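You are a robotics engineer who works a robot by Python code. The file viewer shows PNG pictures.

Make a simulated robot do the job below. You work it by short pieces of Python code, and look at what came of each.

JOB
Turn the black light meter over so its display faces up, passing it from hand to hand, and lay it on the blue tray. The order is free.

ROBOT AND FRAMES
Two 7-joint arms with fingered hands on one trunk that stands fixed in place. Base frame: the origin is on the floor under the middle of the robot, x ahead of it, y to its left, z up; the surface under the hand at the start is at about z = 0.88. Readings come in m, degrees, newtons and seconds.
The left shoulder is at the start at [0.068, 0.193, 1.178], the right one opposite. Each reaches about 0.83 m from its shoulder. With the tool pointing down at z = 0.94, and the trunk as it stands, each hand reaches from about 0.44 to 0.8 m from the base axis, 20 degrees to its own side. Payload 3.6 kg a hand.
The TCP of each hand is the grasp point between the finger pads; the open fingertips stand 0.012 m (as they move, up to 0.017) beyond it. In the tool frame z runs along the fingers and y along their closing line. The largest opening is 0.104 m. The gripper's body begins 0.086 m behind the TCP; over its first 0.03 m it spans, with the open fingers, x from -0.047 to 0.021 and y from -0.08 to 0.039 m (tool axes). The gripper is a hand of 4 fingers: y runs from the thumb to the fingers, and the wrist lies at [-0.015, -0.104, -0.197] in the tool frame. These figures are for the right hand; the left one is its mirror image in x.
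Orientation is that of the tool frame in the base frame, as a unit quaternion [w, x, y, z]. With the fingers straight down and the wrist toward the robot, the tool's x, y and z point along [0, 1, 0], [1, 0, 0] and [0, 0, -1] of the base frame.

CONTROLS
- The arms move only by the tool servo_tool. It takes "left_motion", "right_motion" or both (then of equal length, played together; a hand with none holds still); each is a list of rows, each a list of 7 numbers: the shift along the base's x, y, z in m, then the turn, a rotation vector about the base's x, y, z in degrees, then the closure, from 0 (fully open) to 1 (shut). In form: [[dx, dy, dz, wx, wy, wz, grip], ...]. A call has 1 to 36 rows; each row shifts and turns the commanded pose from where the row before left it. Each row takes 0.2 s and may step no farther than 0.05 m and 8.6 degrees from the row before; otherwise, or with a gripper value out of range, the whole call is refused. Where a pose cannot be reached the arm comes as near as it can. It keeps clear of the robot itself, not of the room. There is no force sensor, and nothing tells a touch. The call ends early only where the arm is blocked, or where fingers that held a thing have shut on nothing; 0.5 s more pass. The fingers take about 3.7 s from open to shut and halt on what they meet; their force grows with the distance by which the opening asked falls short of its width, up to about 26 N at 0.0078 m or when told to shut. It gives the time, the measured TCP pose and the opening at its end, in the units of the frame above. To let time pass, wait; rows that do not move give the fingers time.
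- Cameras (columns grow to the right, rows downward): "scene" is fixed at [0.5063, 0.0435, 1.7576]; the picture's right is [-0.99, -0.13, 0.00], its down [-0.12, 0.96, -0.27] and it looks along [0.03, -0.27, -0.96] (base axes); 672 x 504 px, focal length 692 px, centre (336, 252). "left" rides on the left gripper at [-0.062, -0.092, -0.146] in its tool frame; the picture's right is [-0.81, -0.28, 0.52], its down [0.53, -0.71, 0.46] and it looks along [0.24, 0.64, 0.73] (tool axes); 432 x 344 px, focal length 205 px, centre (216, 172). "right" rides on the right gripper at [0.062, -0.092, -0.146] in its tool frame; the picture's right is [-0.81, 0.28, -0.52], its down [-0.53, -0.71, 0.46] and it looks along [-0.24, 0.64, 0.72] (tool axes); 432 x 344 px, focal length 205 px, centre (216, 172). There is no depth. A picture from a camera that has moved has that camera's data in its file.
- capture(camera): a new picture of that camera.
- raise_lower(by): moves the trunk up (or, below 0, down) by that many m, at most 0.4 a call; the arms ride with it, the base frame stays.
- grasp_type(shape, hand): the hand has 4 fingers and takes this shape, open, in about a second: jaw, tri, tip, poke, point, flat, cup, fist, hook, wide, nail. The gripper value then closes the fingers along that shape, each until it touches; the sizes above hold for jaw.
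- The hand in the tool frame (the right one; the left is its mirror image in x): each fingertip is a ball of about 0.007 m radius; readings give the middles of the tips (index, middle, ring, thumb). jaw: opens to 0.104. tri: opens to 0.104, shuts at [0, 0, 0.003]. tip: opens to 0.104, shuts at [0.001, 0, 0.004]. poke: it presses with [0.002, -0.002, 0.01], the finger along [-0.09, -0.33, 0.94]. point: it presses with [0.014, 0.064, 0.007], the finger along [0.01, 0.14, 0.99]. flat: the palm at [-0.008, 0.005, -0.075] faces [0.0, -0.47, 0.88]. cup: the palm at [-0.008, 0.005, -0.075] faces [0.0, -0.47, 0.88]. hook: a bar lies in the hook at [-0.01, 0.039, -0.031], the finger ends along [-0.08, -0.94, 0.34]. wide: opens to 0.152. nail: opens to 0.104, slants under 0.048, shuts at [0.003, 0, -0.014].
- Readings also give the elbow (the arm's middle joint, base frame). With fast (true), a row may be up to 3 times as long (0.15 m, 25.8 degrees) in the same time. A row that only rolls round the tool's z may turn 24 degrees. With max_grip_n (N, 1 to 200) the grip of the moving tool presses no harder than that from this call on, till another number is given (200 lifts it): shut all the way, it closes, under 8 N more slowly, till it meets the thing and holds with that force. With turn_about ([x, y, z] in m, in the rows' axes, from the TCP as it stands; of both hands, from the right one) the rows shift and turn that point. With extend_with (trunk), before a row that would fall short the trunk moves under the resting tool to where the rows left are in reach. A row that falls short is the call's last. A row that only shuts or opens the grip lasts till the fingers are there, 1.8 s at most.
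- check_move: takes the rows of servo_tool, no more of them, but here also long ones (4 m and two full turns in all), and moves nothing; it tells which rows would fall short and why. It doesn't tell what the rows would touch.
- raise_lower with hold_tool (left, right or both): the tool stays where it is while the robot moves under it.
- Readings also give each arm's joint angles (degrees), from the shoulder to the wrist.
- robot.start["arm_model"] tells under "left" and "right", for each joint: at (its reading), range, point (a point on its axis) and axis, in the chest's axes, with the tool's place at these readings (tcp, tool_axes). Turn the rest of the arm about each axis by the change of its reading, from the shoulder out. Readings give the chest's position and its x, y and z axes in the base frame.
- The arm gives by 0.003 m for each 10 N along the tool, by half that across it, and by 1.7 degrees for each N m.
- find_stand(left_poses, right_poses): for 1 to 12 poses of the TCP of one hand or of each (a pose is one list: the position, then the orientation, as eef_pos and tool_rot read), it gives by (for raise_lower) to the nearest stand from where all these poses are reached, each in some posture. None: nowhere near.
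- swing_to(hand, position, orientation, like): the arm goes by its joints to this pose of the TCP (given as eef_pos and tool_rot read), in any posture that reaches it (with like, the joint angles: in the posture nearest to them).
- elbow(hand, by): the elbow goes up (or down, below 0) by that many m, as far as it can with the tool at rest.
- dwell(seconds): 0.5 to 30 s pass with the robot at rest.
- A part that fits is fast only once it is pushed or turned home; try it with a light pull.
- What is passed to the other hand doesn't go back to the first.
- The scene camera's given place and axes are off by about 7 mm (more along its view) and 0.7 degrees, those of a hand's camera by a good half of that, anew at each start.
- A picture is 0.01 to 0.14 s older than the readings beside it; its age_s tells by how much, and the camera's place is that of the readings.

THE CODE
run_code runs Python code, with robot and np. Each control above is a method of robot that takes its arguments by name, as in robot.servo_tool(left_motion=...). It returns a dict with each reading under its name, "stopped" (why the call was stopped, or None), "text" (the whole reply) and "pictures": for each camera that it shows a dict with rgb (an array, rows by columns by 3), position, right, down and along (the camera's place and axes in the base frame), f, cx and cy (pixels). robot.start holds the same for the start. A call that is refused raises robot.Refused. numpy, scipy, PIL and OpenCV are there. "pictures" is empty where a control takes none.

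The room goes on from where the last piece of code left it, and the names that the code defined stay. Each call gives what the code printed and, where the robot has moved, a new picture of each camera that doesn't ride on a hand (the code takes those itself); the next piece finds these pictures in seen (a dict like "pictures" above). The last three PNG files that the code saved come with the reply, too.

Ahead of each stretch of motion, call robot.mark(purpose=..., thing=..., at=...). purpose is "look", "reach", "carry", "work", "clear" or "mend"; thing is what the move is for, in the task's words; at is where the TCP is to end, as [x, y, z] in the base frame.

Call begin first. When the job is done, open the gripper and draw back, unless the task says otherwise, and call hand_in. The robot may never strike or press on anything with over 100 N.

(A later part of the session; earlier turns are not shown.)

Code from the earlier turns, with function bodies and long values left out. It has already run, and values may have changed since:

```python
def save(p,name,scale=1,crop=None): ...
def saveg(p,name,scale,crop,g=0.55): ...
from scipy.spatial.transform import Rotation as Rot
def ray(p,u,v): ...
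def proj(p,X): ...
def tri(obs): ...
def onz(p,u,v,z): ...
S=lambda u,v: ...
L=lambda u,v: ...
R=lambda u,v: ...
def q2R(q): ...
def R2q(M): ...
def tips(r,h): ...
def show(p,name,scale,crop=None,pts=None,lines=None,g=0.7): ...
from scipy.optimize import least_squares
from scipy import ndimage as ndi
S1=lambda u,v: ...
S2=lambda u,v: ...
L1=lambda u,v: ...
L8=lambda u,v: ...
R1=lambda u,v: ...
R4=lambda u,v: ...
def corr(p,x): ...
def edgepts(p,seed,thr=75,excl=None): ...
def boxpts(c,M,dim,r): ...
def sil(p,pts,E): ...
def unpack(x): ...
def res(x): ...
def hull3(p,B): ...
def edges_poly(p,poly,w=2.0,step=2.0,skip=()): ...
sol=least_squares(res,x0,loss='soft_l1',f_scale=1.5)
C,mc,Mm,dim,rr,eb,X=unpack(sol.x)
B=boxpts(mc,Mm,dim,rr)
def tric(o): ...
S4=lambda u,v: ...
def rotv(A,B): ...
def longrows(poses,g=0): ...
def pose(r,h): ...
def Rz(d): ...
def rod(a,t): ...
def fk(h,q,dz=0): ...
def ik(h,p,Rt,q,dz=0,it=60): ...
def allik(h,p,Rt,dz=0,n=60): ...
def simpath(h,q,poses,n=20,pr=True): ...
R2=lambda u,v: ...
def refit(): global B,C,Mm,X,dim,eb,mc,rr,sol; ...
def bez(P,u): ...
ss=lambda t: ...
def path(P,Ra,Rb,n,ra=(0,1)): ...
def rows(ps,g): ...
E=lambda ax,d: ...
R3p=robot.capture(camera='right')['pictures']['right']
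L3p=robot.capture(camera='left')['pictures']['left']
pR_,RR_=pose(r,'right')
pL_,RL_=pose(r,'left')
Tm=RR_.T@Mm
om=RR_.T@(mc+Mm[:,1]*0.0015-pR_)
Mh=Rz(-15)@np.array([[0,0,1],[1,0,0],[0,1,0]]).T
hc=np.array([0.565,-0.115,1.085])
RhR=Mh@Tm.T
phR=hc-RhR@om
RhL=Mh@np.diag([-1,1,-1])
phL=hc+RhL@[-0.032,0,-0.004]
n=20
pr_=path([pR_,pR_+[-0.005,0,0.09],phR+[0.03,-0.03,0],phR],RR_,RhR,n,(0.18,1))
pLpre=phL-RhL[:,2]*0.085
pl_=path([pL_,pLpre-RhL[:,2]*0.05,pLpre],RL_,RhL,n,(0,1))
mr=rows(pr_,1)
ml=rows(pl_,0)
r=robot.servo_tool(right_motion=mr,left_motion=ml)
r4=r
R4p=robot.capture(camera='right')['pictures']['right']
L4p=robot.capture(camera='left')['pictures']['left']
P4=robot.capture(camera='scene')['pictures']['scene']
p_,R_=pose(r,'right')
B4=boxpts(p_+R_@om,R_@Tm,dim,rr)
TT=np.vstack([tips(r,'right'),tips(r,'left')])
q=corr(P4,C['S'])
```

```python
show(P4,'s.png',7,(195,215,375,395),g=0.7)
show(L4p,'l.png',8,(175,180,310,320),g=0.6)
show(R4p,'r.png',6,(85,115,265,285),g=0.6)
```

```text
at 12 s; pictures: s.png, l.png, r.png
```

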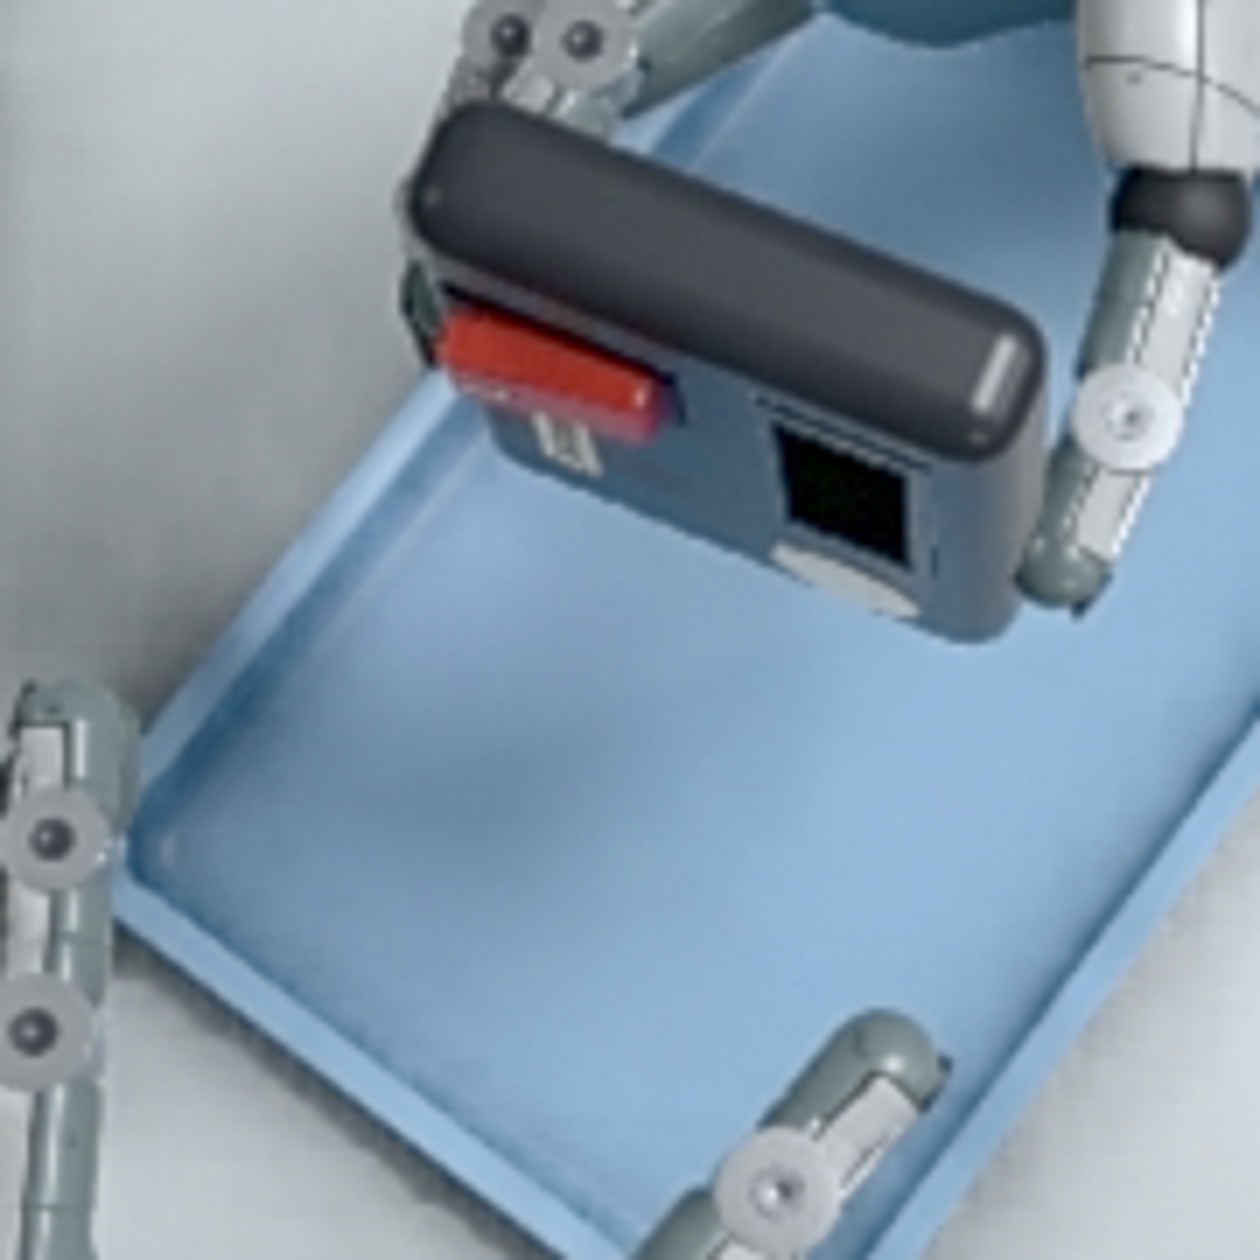

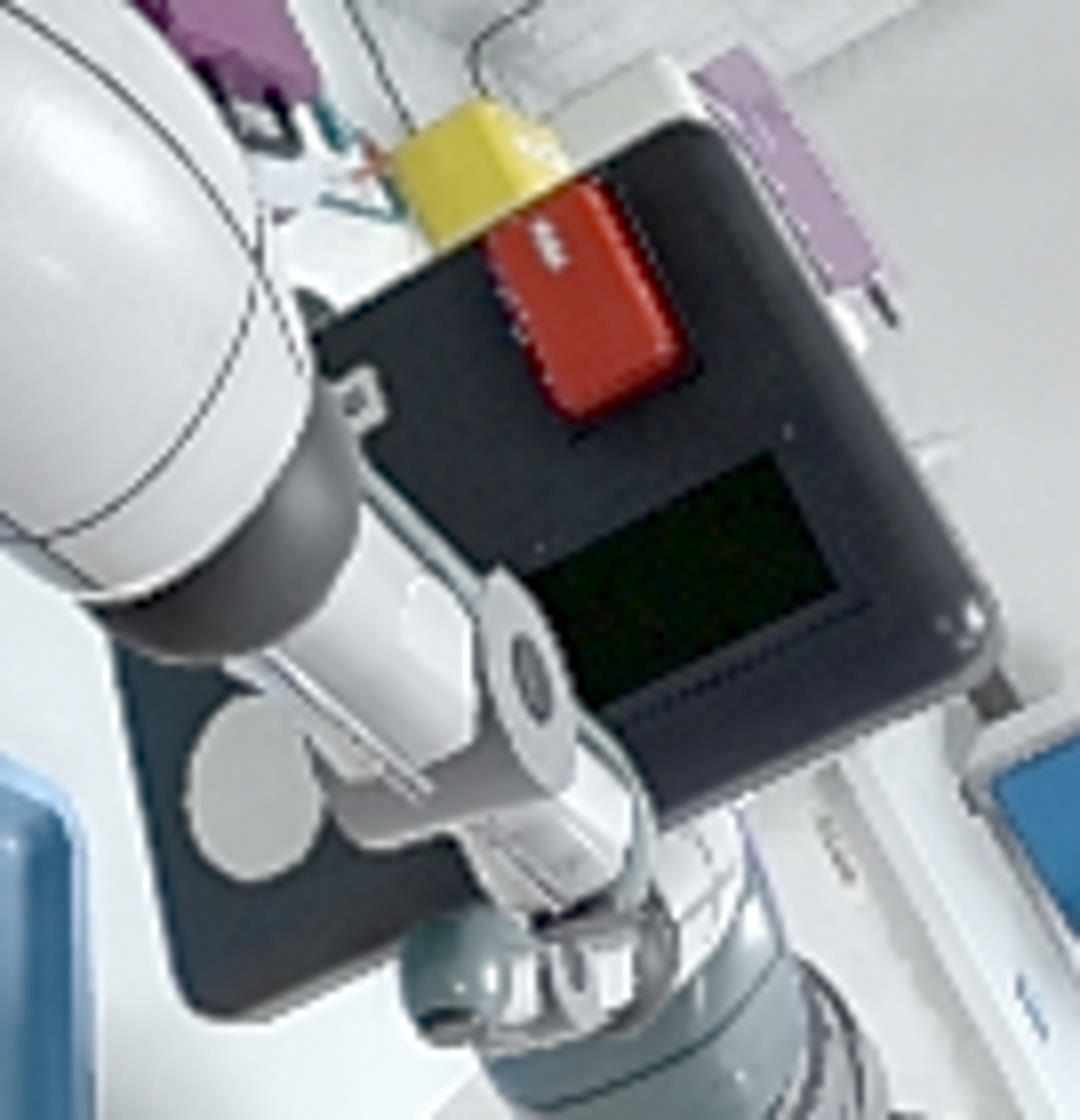

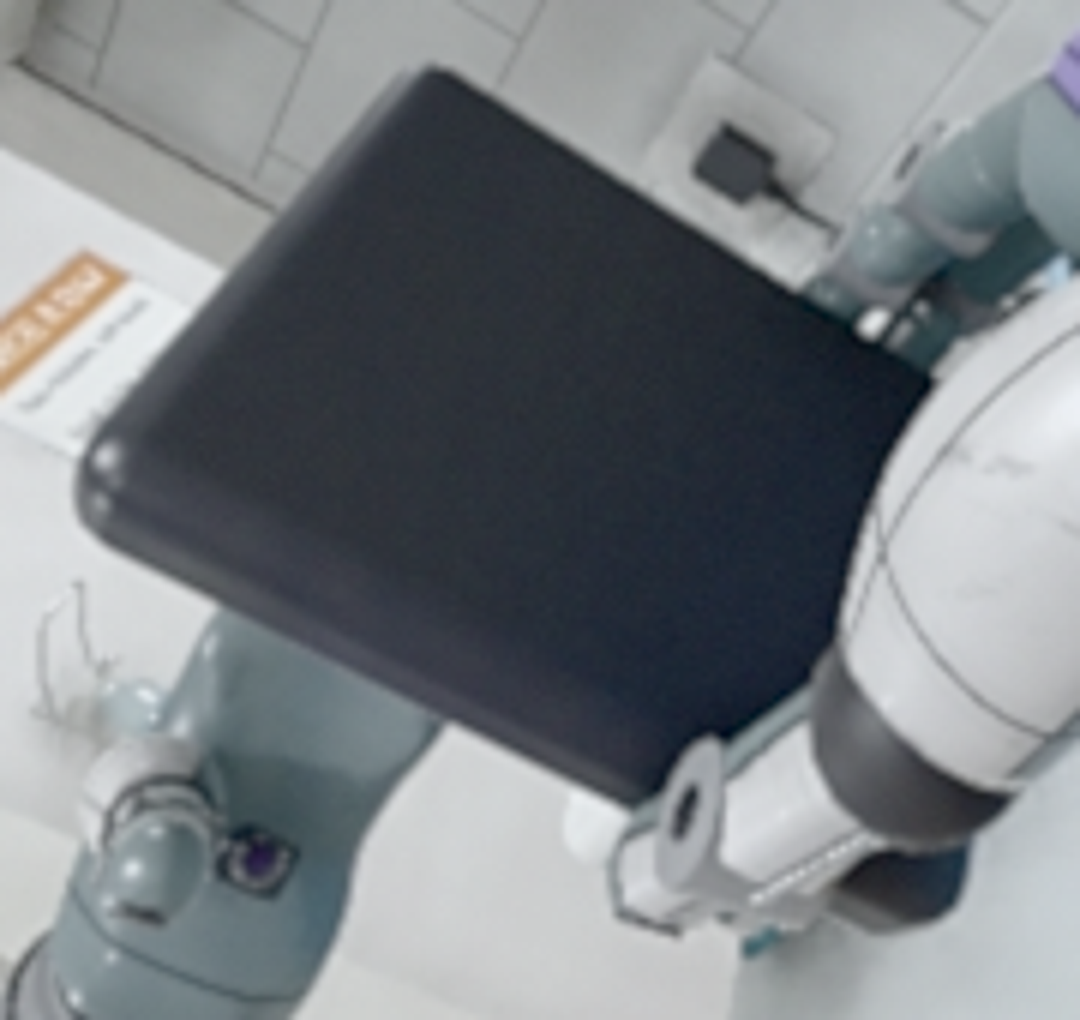

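```python
def edges_seg(p,segs,cen,org,sc,w=1.3,step=3):
    g=np.asarray(p['rgb']).astype(float).mean(2);cen=np.array(cen)/sc+org;out=[];t=np.linspace(-w,w,41)
    for sg in segs:
      sg=np.array(sg,float)/sc+org
      for a,b in zip(sg[:-1],sg[1:]):
        d=b-a;Ln=np.linalg.norm(d);d/=Ln;n=np.array([d[1],-d[0]])
        if n@(a-cen)<0:n=-n
        k=max(1,int(Ln/step))
        for f in (np.arange(k)+.5)/k:
            q=a+(b-a)*f;pr=ndi.map_coordinates(g,[q[1]-.5+t*n[1],q[0]-.5+t*n[0]],order=3);out.append(q+t[np.argmax(np.gradient(pr))]*n)
    return np.array(out)
E4=[('S',P4,edges_seg(P4,[[(412,195),(440,125),(465,103)],[(520,103),(1005,295),(1035,320),(1048,360),(1042,450)],[(1015,620),(990,643),(950,640),(900,622)],[(750,560),(520,468),(492,440),(478,412)]],(750,380),(195,215),7)),
    ('L',L4p,edges_seg(L4p,[[(345,315),(470,240)],[(600,160),(665,122)],[(750,170),(975,565)],[(930,700),(670,825)],[(385,965),(255,1020)],[(215,1020),(182,995),(112,660)]],(550,560),(175,180),8)),
    ('R',R4p,edges_seg(R4p,[[(460,75),(795,285)],[(210,295),(100,425),(76,470),(76,505),(100,545),(205,600)],[(455,722),(620,802)],[(880,932),(930,928),(962,895),(970,850)]],(500,480),(85,115),6))]
tR,tL=tips(r4,'right'),tips(r4,'left')
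p_,R_=pose(r4,'right');c40=p_+R_@om;M40=R_@Tm
N0=len(sol.x)
def shift(p,d):
    q=dict(p);q['position']=np.array(p['position'])+d*1e-3;return q
def res2(x):
    C,c,M,dim,r_,eb,X=unpack(x[:N0]);y=x[N0:]
    o=list(res(x[:N0]))
    c4=c40+y[:3]*1e-3;M4=M40@Rot.from_rotvec(np.radians(y[3:6])).as_matrix();dL,dR=y[6:9],y[9:12]
    o+=list(dL/1.0)+list(dR/1.0)
    cams=dict(S=corr(P4,C['S']),L=shift(corr(L4p,C['L']),dL),R=shift(corr(R4p,C['R']),dR))
    B4=boxpts(c4,M4,dim,r_)
    for n,p,Ee in E4:o+=list((sil(cams[n],B4,Ee)-eb['SLR'.index(n)])/0.6)
    for n,Xk,uv in[('S',tL[3]+dL*1e-3,(195+885/7,215+1064/7)),('S',tL[0]+dL*1e-3,(195+68/7,215+734/7)),('S',tR[3]+dR*1e-3,(195+1066/7,215+560/7)),('R',tL[3]+dL*1e-3,(85+150/6,115+872/6)),('L',tR[3]+dR*1e-3,(175+455/8,180+972/8))]:
        o+=list((proj(cams[n],Xk)[0]-uv)/1.3)
    return np.array(o)
sol2=least_squares(res2,np.r_[sol.x,np.zeros(12)],loss='soft_l1',f_scale=1.5)
C,mc2,Mm2,dim,rr,eb,X=unpack(sol2.x[:N0]);y=sol2.x[N0:]
c4=c40+y[:3]*1e-3;M4=M40@Rot.from_rotvec(np.radians(y[3:6])).as_matrix()
print(C,mc2,dim,rr,eb,y,c4,M4.T,sol2.cost,sol2.fun[-10:],'lowest',boxpts(mc2,Mm2,dim,rr)[:,2].min(),sep='\n')
print('right tips in meter',(tR-c4)@M4);print('left tips in meter',(tL-c4)@M4)
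for nm,o in dict(sw_in=[('S',P4,195+642/7,215+395/7),('L',L4p,175+665/8,180+345/8)],sw_out=[('S',P4,195+445/7,215+355/7),('L',L4p,175+580/8,180+182/8)]).items():
    Xs,e=tric(o);print(nm,(Xs-c4)@M4,e)
B4=boxpts(c4,M4,dim,rr)
q=corr(L4p,C['L']);show(q,'l.png',6,(175,180,310,320),lines=[hull3(q,B4)],pts=TT)
q=corr(P4,C['S']);show(q,'s.png',5,(180,180,420,420),lines=[hull3(q,B4)],pts=TT)
```

```text
{'S': array([-4.3109,  0.9815, -8.8762, -0.159 ,  0.0591,  0.3115]), 'L': array([-3.1638, -0.4937,  0.9525,  0.1297,  0.1248,  0.0071]), 'R': array([-1.3072,  3.9186, -6.3306,  0.093 ,  0.0819,  0.1882])}
[ 0.6498 -0.1477  0.9099]
[0.1267 0.0882 0.0227]
0.0071671484089036374
[ 0.0197 -0.0699 -0.2323]
[-0.8978  0.3093  0.7646 -0.5241  1.1905  0.0469 -0.4365 -0.5434  0.1068 -1.048  -0.2274  0.4313]
[ 0.5654 -0.1141  1.0869]
[[ 0.0005 -0.0228  0.9997]
 [ 0.9638 -0.2664 -0.0065]
 [ 0.2665  0.9636  0.0219]]
52.09336699940433
[-1.1738  0.5196 -0.1991 -0.1674  0.1819  0.3584  1.0603  0.1381 -0.3567  1.6191]
lowest
0.8863479268163581
right tips in meter [[-0.0177  0.0481 -0.0016]
 [-0.0345  0.0493 -0.0016]
 [-0.0515  0.0491 -0.0043]
 [-0.0249 -0.05    0.001 ]]
left tips in meter [[ 0.0371  0.0598  0.0872]
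 [ 0.0199  0.0618  0.0863]
 [ 0.0028  0.0628  0.0895]
 [ 0.029  -0.0566  0.0863]]
sw_in [0.0427 0.0068 0.016 ] [array([-0.7,  0. ]), array([0.3, 0.6])]
sw_out [0.0428 0.0336 0.0211] [array([-0.6,  0.1]), array([0.2, 0.5])]
at 12 s; pictures: l.png, s.png
```

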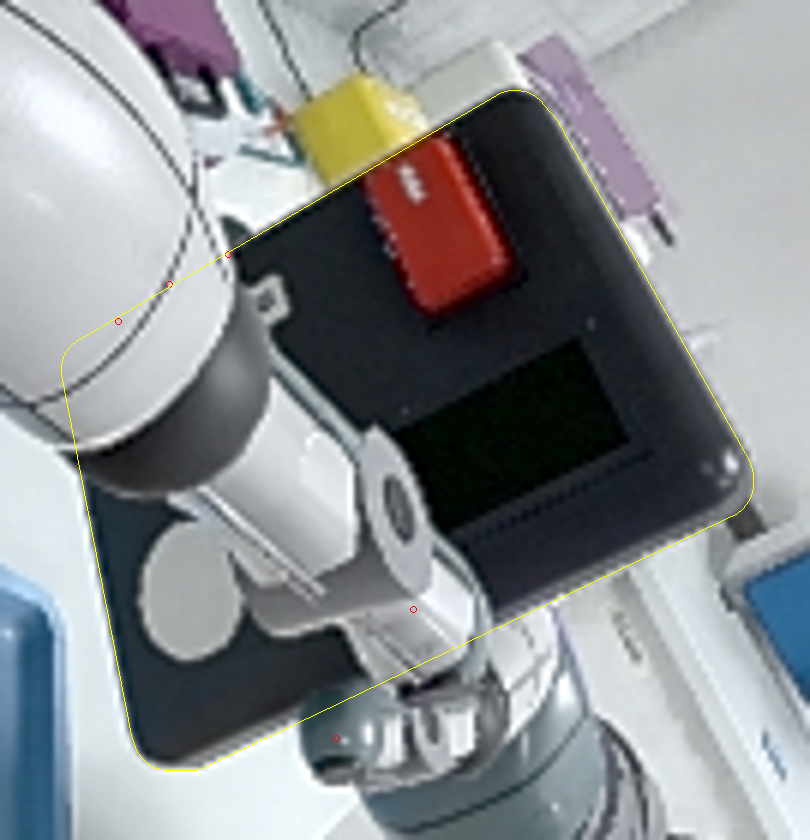

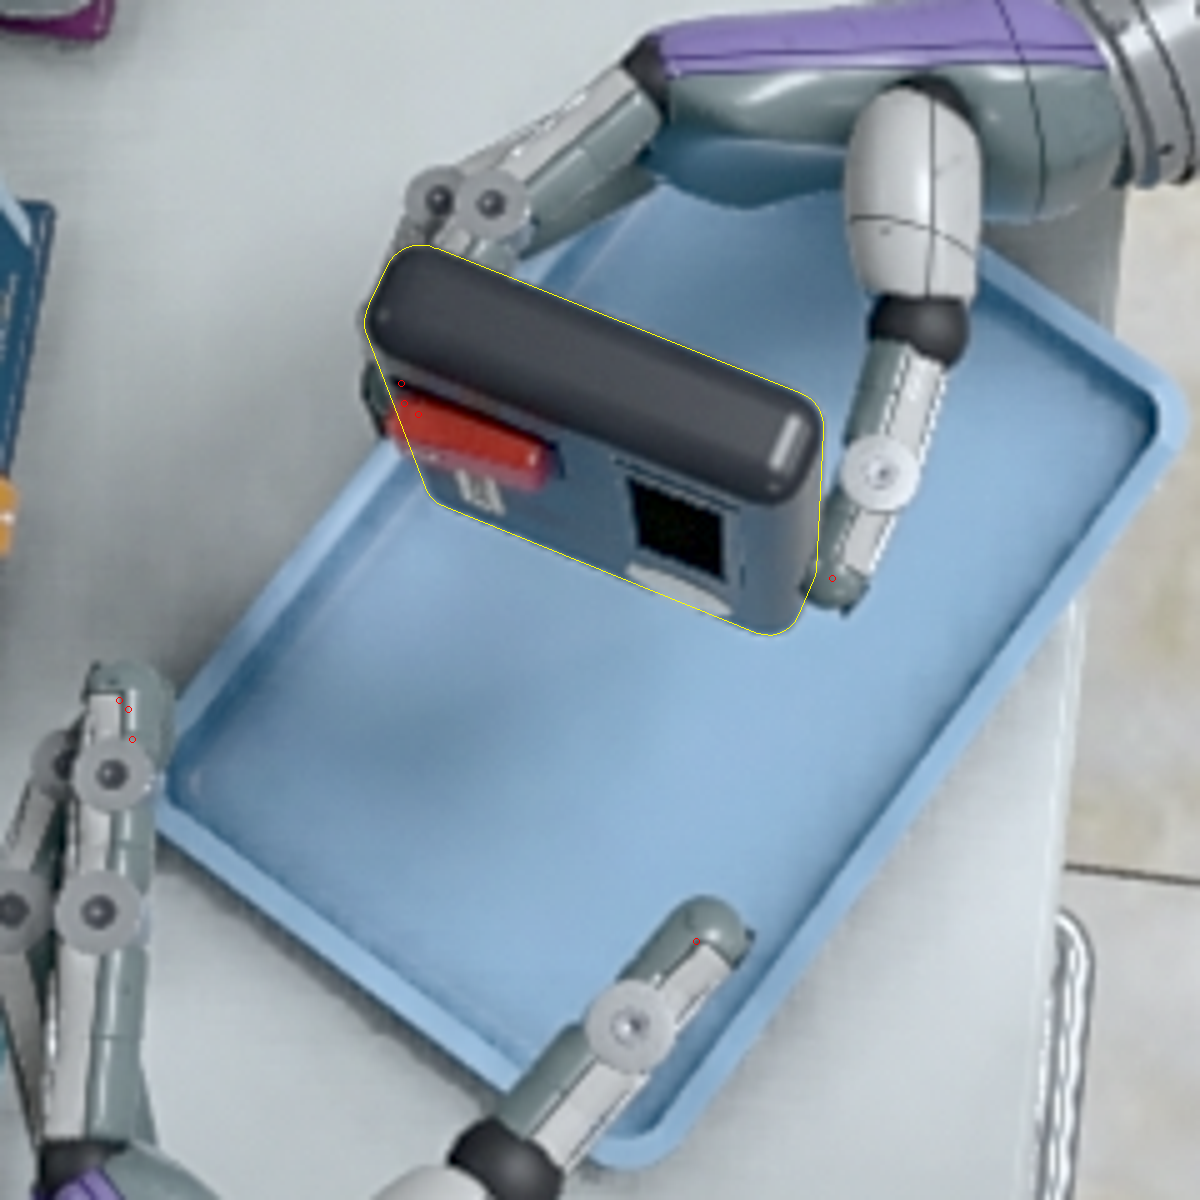

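```python
RhL=M4@np.diag([-1,1,-1])@E('y',-3); phL=c4+M4@[0.0312,-0.0002,0.0040]
print((phL+np.array(r['left_fingertips'])@RhL.T-c4)@M4)
pL_,RL_=pose(r,'left')
ml=rows(path([pL_,phL+M4[:,2]*0.04,phL],RL_,RhL,8,(0,.6)),0)
robot.mark(purpose='reach',thing='black light meter',at=[float(v) for v in phL])
r=robot.servo_tool(left_motion=ml);print(r['text'],phL)
def look():
    global Lp,Rp_,Sp
    Rp_=robot.capture(camera='right')['pictures']['right'];Lp=robot.capture(camera='left')['pictures']['left'];Sp=robot.capture(camera='scene')['pictures']['scene']
look();TT=np.vstack([tips(r,'right'),tips(r,'left')]);print((TT-c4)@M4)
q=corr(Rp_,C['R']);show(q,'r.png',4,(60,90,300,310),lines=[hull3(q,B4)],pts=TT)
q=corr(Lp,C['L']);show(q,'l.png',4,(140,110,360,344),lines=[hull3(q,B4)],pts=TT)
q=corr(Sp,C['S']);show(q,'s.png',6,(220,190,390,370),lines=[hull3(q,B4)],pts=TT)
```

```text
[[ 0.038   0.0573  0.001 ]
 [ 0.0208  0.0591 -0.0003]
 [ 0.0035  0.0599  0.0024]
 [ 0.0314 -0.0592  0.0014]]
time_s: 13.8
left_eef_pos: [0.5659, -0.1121, 1.116]
left_tool_rot: [-0.43, -0.555, -0.423, 0.574]
left_opening: 0.1037
left_shape: jaw
left_fingertips: [[-0.0066, 0.0575, 0.0033], [0.0106, 0.0593, 0.0038], [0.0277, 0.0601, 0.0002], [-0.0001, -0.059, 0.0026]]
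left_joint angles: [70.3, 12.2, -30.5, 90.5, 86.8, -43.6, 48.4]
left_elbow: [0.2932, 0.2449, 0.9705]
right_eef_pos: [0.5629, -0.1172, 1.0626]
right_tool_rot: [-0.433, 0.554, 0.409, 0.583]
right_opening: 0.0835
right_shape: jaw
right_fingertips: [[0.0061, 0.0493, 0.0041], [-0.0107, 0.0504, 0.0036], [-0.0276, 0.0502, 0.0004], [-0.0006, -0.0489, 0.0035]]
right_joint angles: [38.9, 29.0, -5.2, 114.6, 68.8, -32.2, 62.7]
right_elbow: [0.1556, -0.3426, 0.9152]
left joints allow a turn about the tool's z of: [90.0, -120.0]
trunk travel left (down, up): [-0.411, 0.125]
chest position: [0.0507, 0.0001, 1.1876]
chest axes: [[0.8882, 0.0, -0.4594], [0.0, 1.0, 0.0], [0.4594, 0.0, 0.8882]] [ 0.5662 -0.1109  1.1182]
[[-0.0178  0.048  -0.0016]
 [-0.0346  0.0491 -0.0016]
 [-0.0516  0.0489 -0.0042]
 [-0.025  -0.0502  0.0006]
 [ 0.0357  0.0573 -0.0007]
 [ 0.0185  0.059  -0.002 ]
 [ 0.0013  0.0598  0.0007]
 [ 0.0293 -0.0592  0.0005]]
at 14 s; pictures: scene, r.png, l.png, s.png
```

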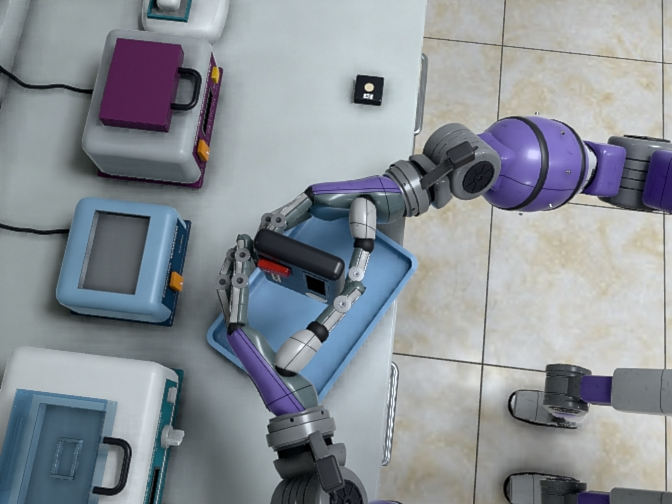

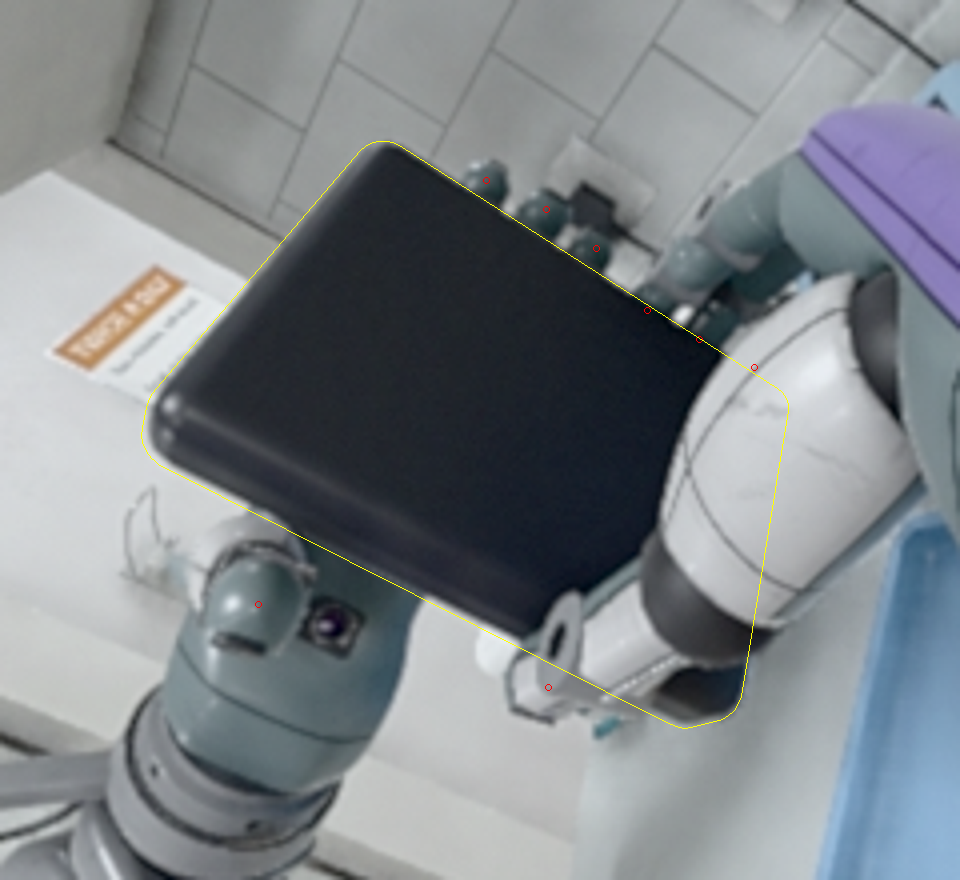

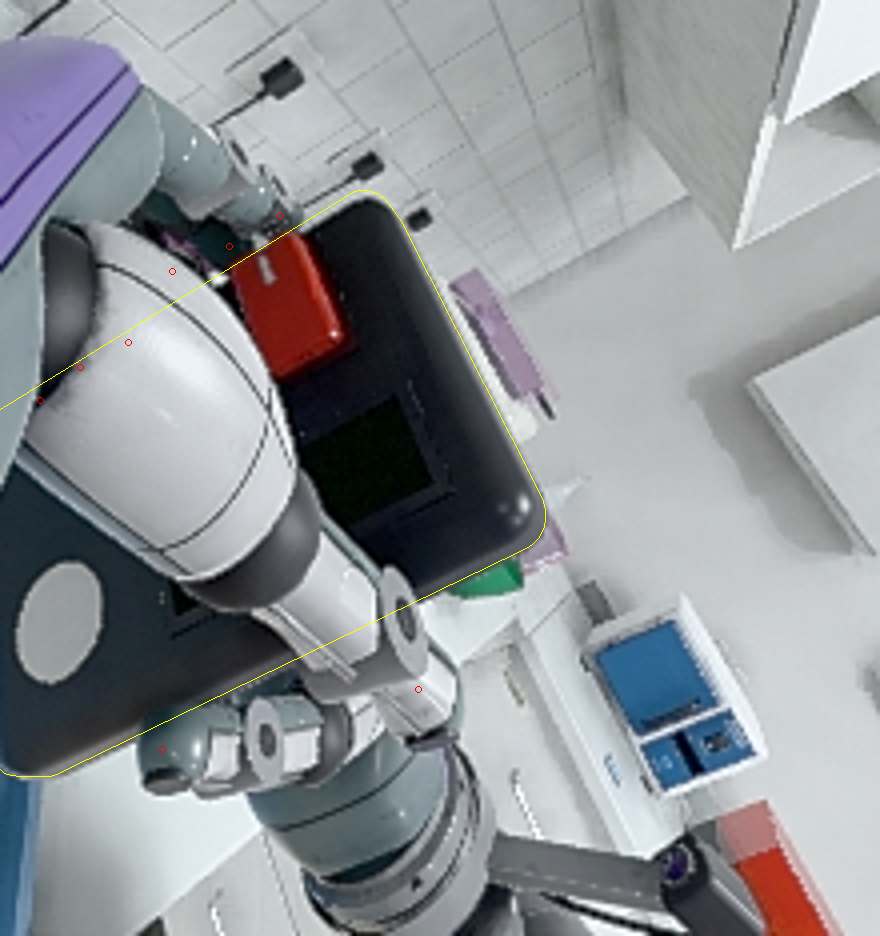

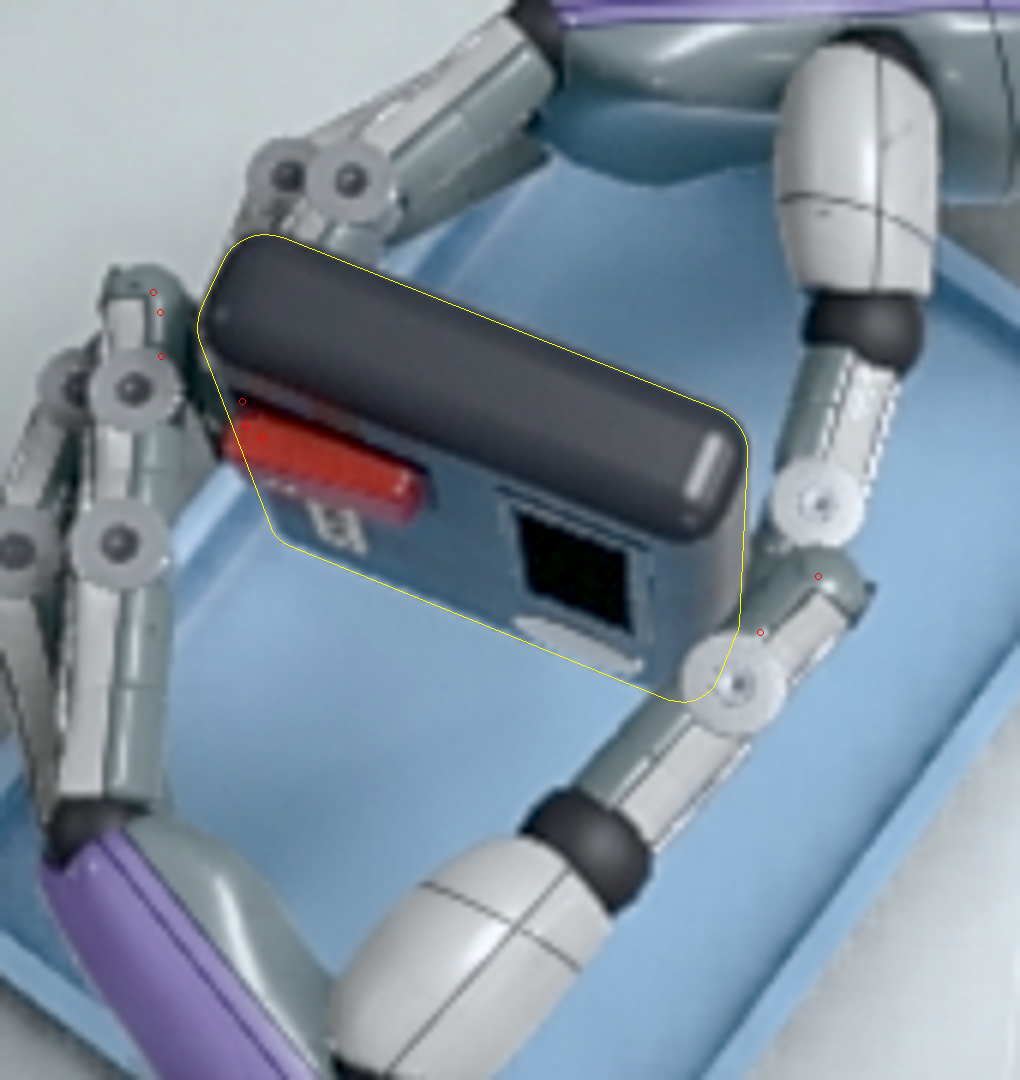

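```python
q=corr(Sp,C['S'])
for nm,(u,v,z) in dict(Ridx=(352,181,1.083),Rmid=(289,175,1.06),Ldip=(134,390,1.133),Lpip=(120,543,1.135),Lmcp=(85,830,1.135),sw=(224,445,1.129),swb=(240,410,1.129)).items():
    print(nm,(onz(q,220+u/6,190+v/6,z)-c4)@M4)
show(Rp_,'r.png',10,(195,115,285,200))
```

```text
Ridx [-0.0027  0.0436 -0.0415]
Rmid [-0.0256  0.0593 -0.0449]
Ldip [0.046  0.0509 0.0178]
Lpip [0.0474 0.0422 0.0415]
Lmcp [0.0464 0.0285 0.0845]
sw [0.0419 0.035  0.0197]
swb [0.042  0.035  0.0135]
at 14 s; pictures: r.png
```

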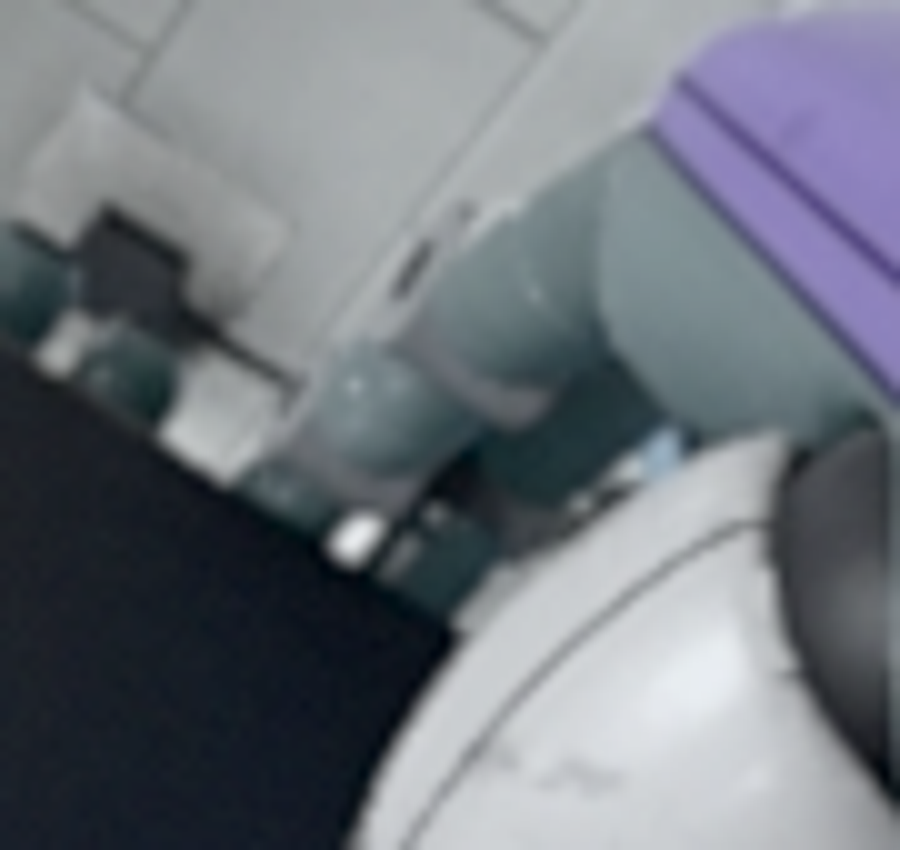

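```python
d=M4@[0.0015,0.0003,0.0015]
r=robot.servo_tool(left_motion=[[*map(float,d),0,0,0,0.06],[0,0,0,0,0,0,1]]);print(r['text'])
look();TT=np.vstack([tips(r,'right'),tips(r,'left')]);print((TT-c4)@M4)
q=corr(Rp_,C['R']);show(q,'r.png',4,(60,90,300,310),lines=[hull3(q,B4)],pts=TT)
q=corr(Lp,C['L']);show(q,'l.png',4,(140,110,360,344),lines=[hull3(q,B4)],pts=TT)
q=corr(Sp,C['S']);show(q,'s.png',6,(220,190,390,370),lines=[hull3(q,B4)],pts=TT)
L6p=Lp;r6=r
```

```text
time_s: 15.6
left_eef_pos: [0.5654, -0.1087, 1.1176]
left_tool_rot: [-0.431, -0.554, -0.423, 0.573]
left_opening: 0.0926
left_shape: jaw
left_fingertips: [[-0.0047, 0.0513, 0.0047], [0.0115, 0.0492, 0.0042], [0.0279, 0.0497, -0.0002], [-0.001, -0.0512, 0.0041]]
left_joint angles: [70.5, 12.3, -30.3, 90.4, 87.0, -43.7, 48.2]
left_elbow: [0.2965, 0.2445, 0.9709]
right_eef_pos: [0.5628, -0.117, 1.0623]
right_tool_rot: [-0.433, 0.554, 0.407, 0.583]
right_opening: 0.0832
right_shape: jaw
right_fingertips: [[0.0061, 0.0493, 0.0041], [-0.0109, 0.049, 0.0037], [-0.0276, 0.0502, 0.0004], [0.0002, -0.0498, 0.0031]]
right_joint angles: [38.8, 28.9, -5.2, 114.7, 68.6, -32.2, 62.9]
right_elbow: [0.1513, -0.3421, 0.9142]
left joints allow a turn about the tool's z of: [90.0, -110.0]
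trunk travel left (down, up): [-0.411, 0.125]
chest position: [0.0507, 0.0001, 1.1876]
chest axes: [[0.8882, 0.0, -0.4594], [0.0, 1.0, 0.0], [0.4594, 0.0, 0.8882]]
[[-0.0182  0.0478 -0.0015]
 [-0.0352  0.0476 -0.0013]
 [-0.052   0.0487 -0.0041]
 [-0.0244 -0.0512  0.0005]
 [ 0.0354  0.0497  0.0012]
 [ 0.0192  0.0476  0.0009]
 [ 0.0026  0.0481  0.0045]
 [ 0.0318 -0.0528  0.0021]]
at 16 s; pictures: scene, r.png, l.png, s.png
```

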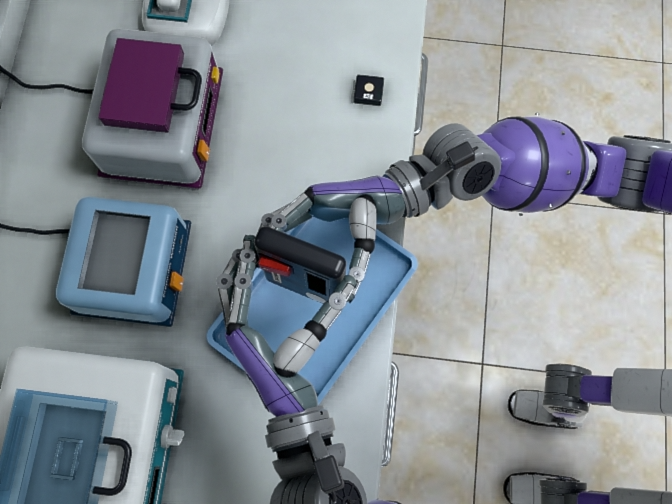

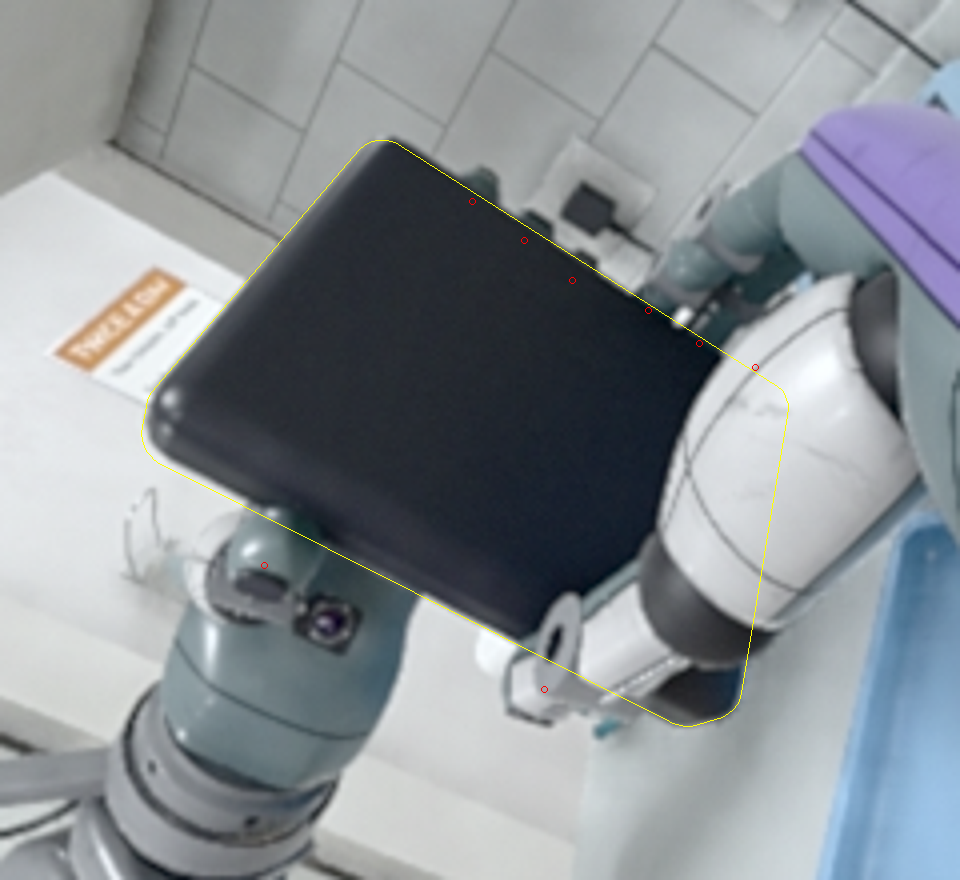

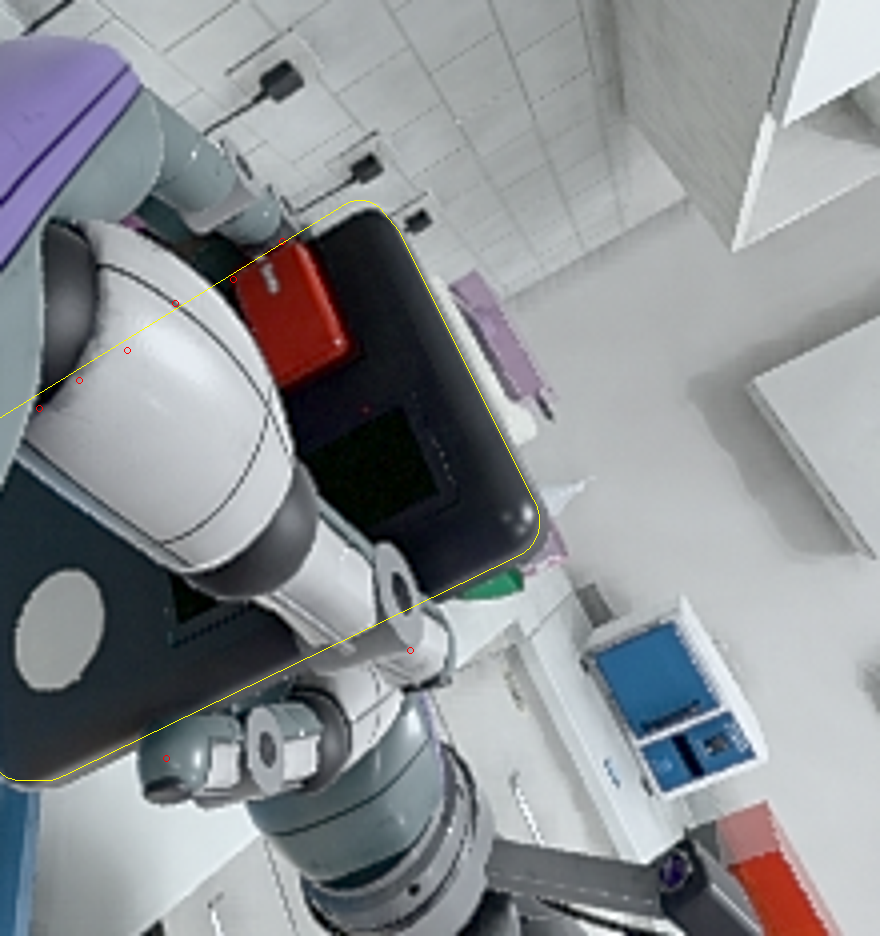

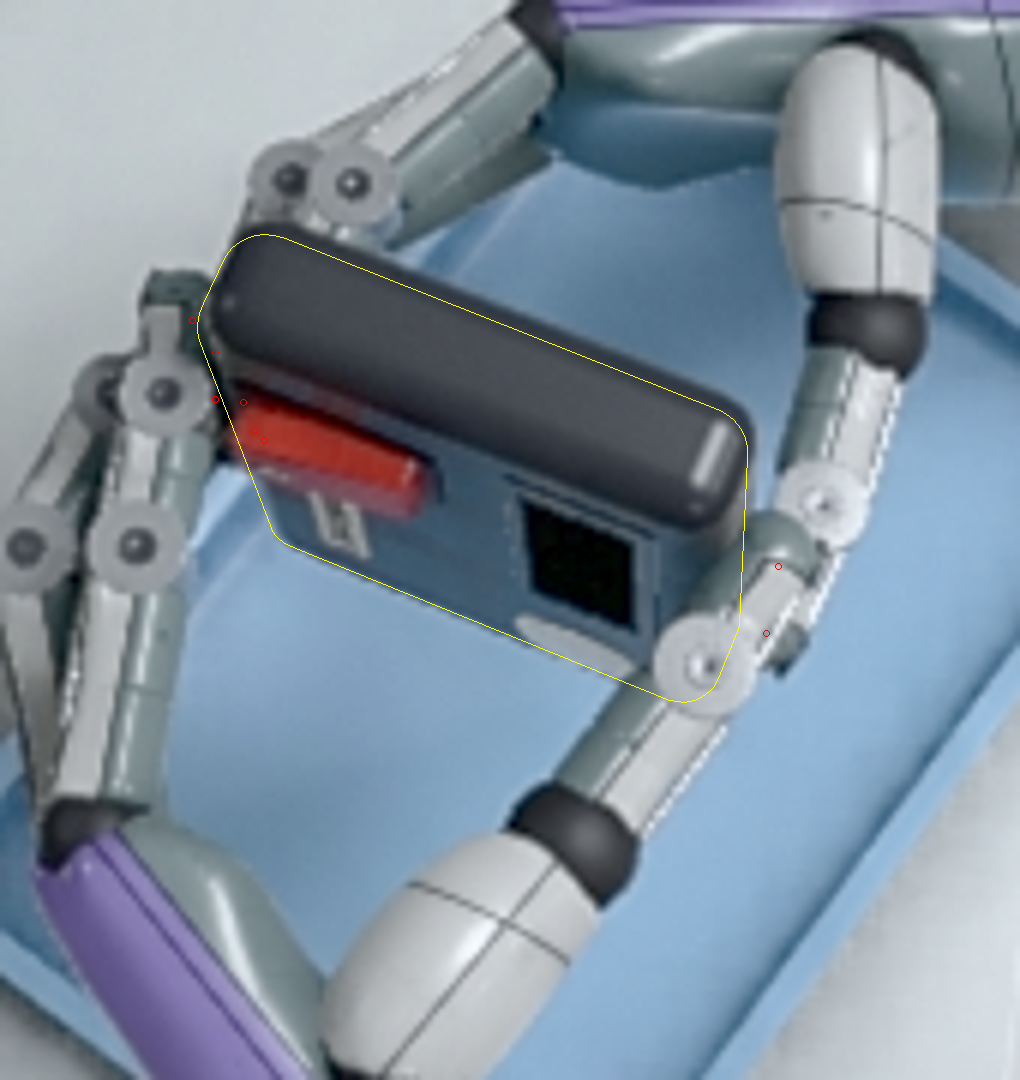

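```python
c_=robot.capture(camera='scene');print(c_['text']);print([k for k in c_])
look()
show(Sp,'s.png',14,(215,215,295,300),g=0.6)
show(Sp,'s2.png',14,(305,250,380,330),g=0.6)
show(Rp_,'r.png',10,(95,190,175,260),g=0.6)
```

```text
taken
['stopped', 'text', 'taken', 'pictures']
at 16 s; pictures: s.png, s2.png, r.png
```

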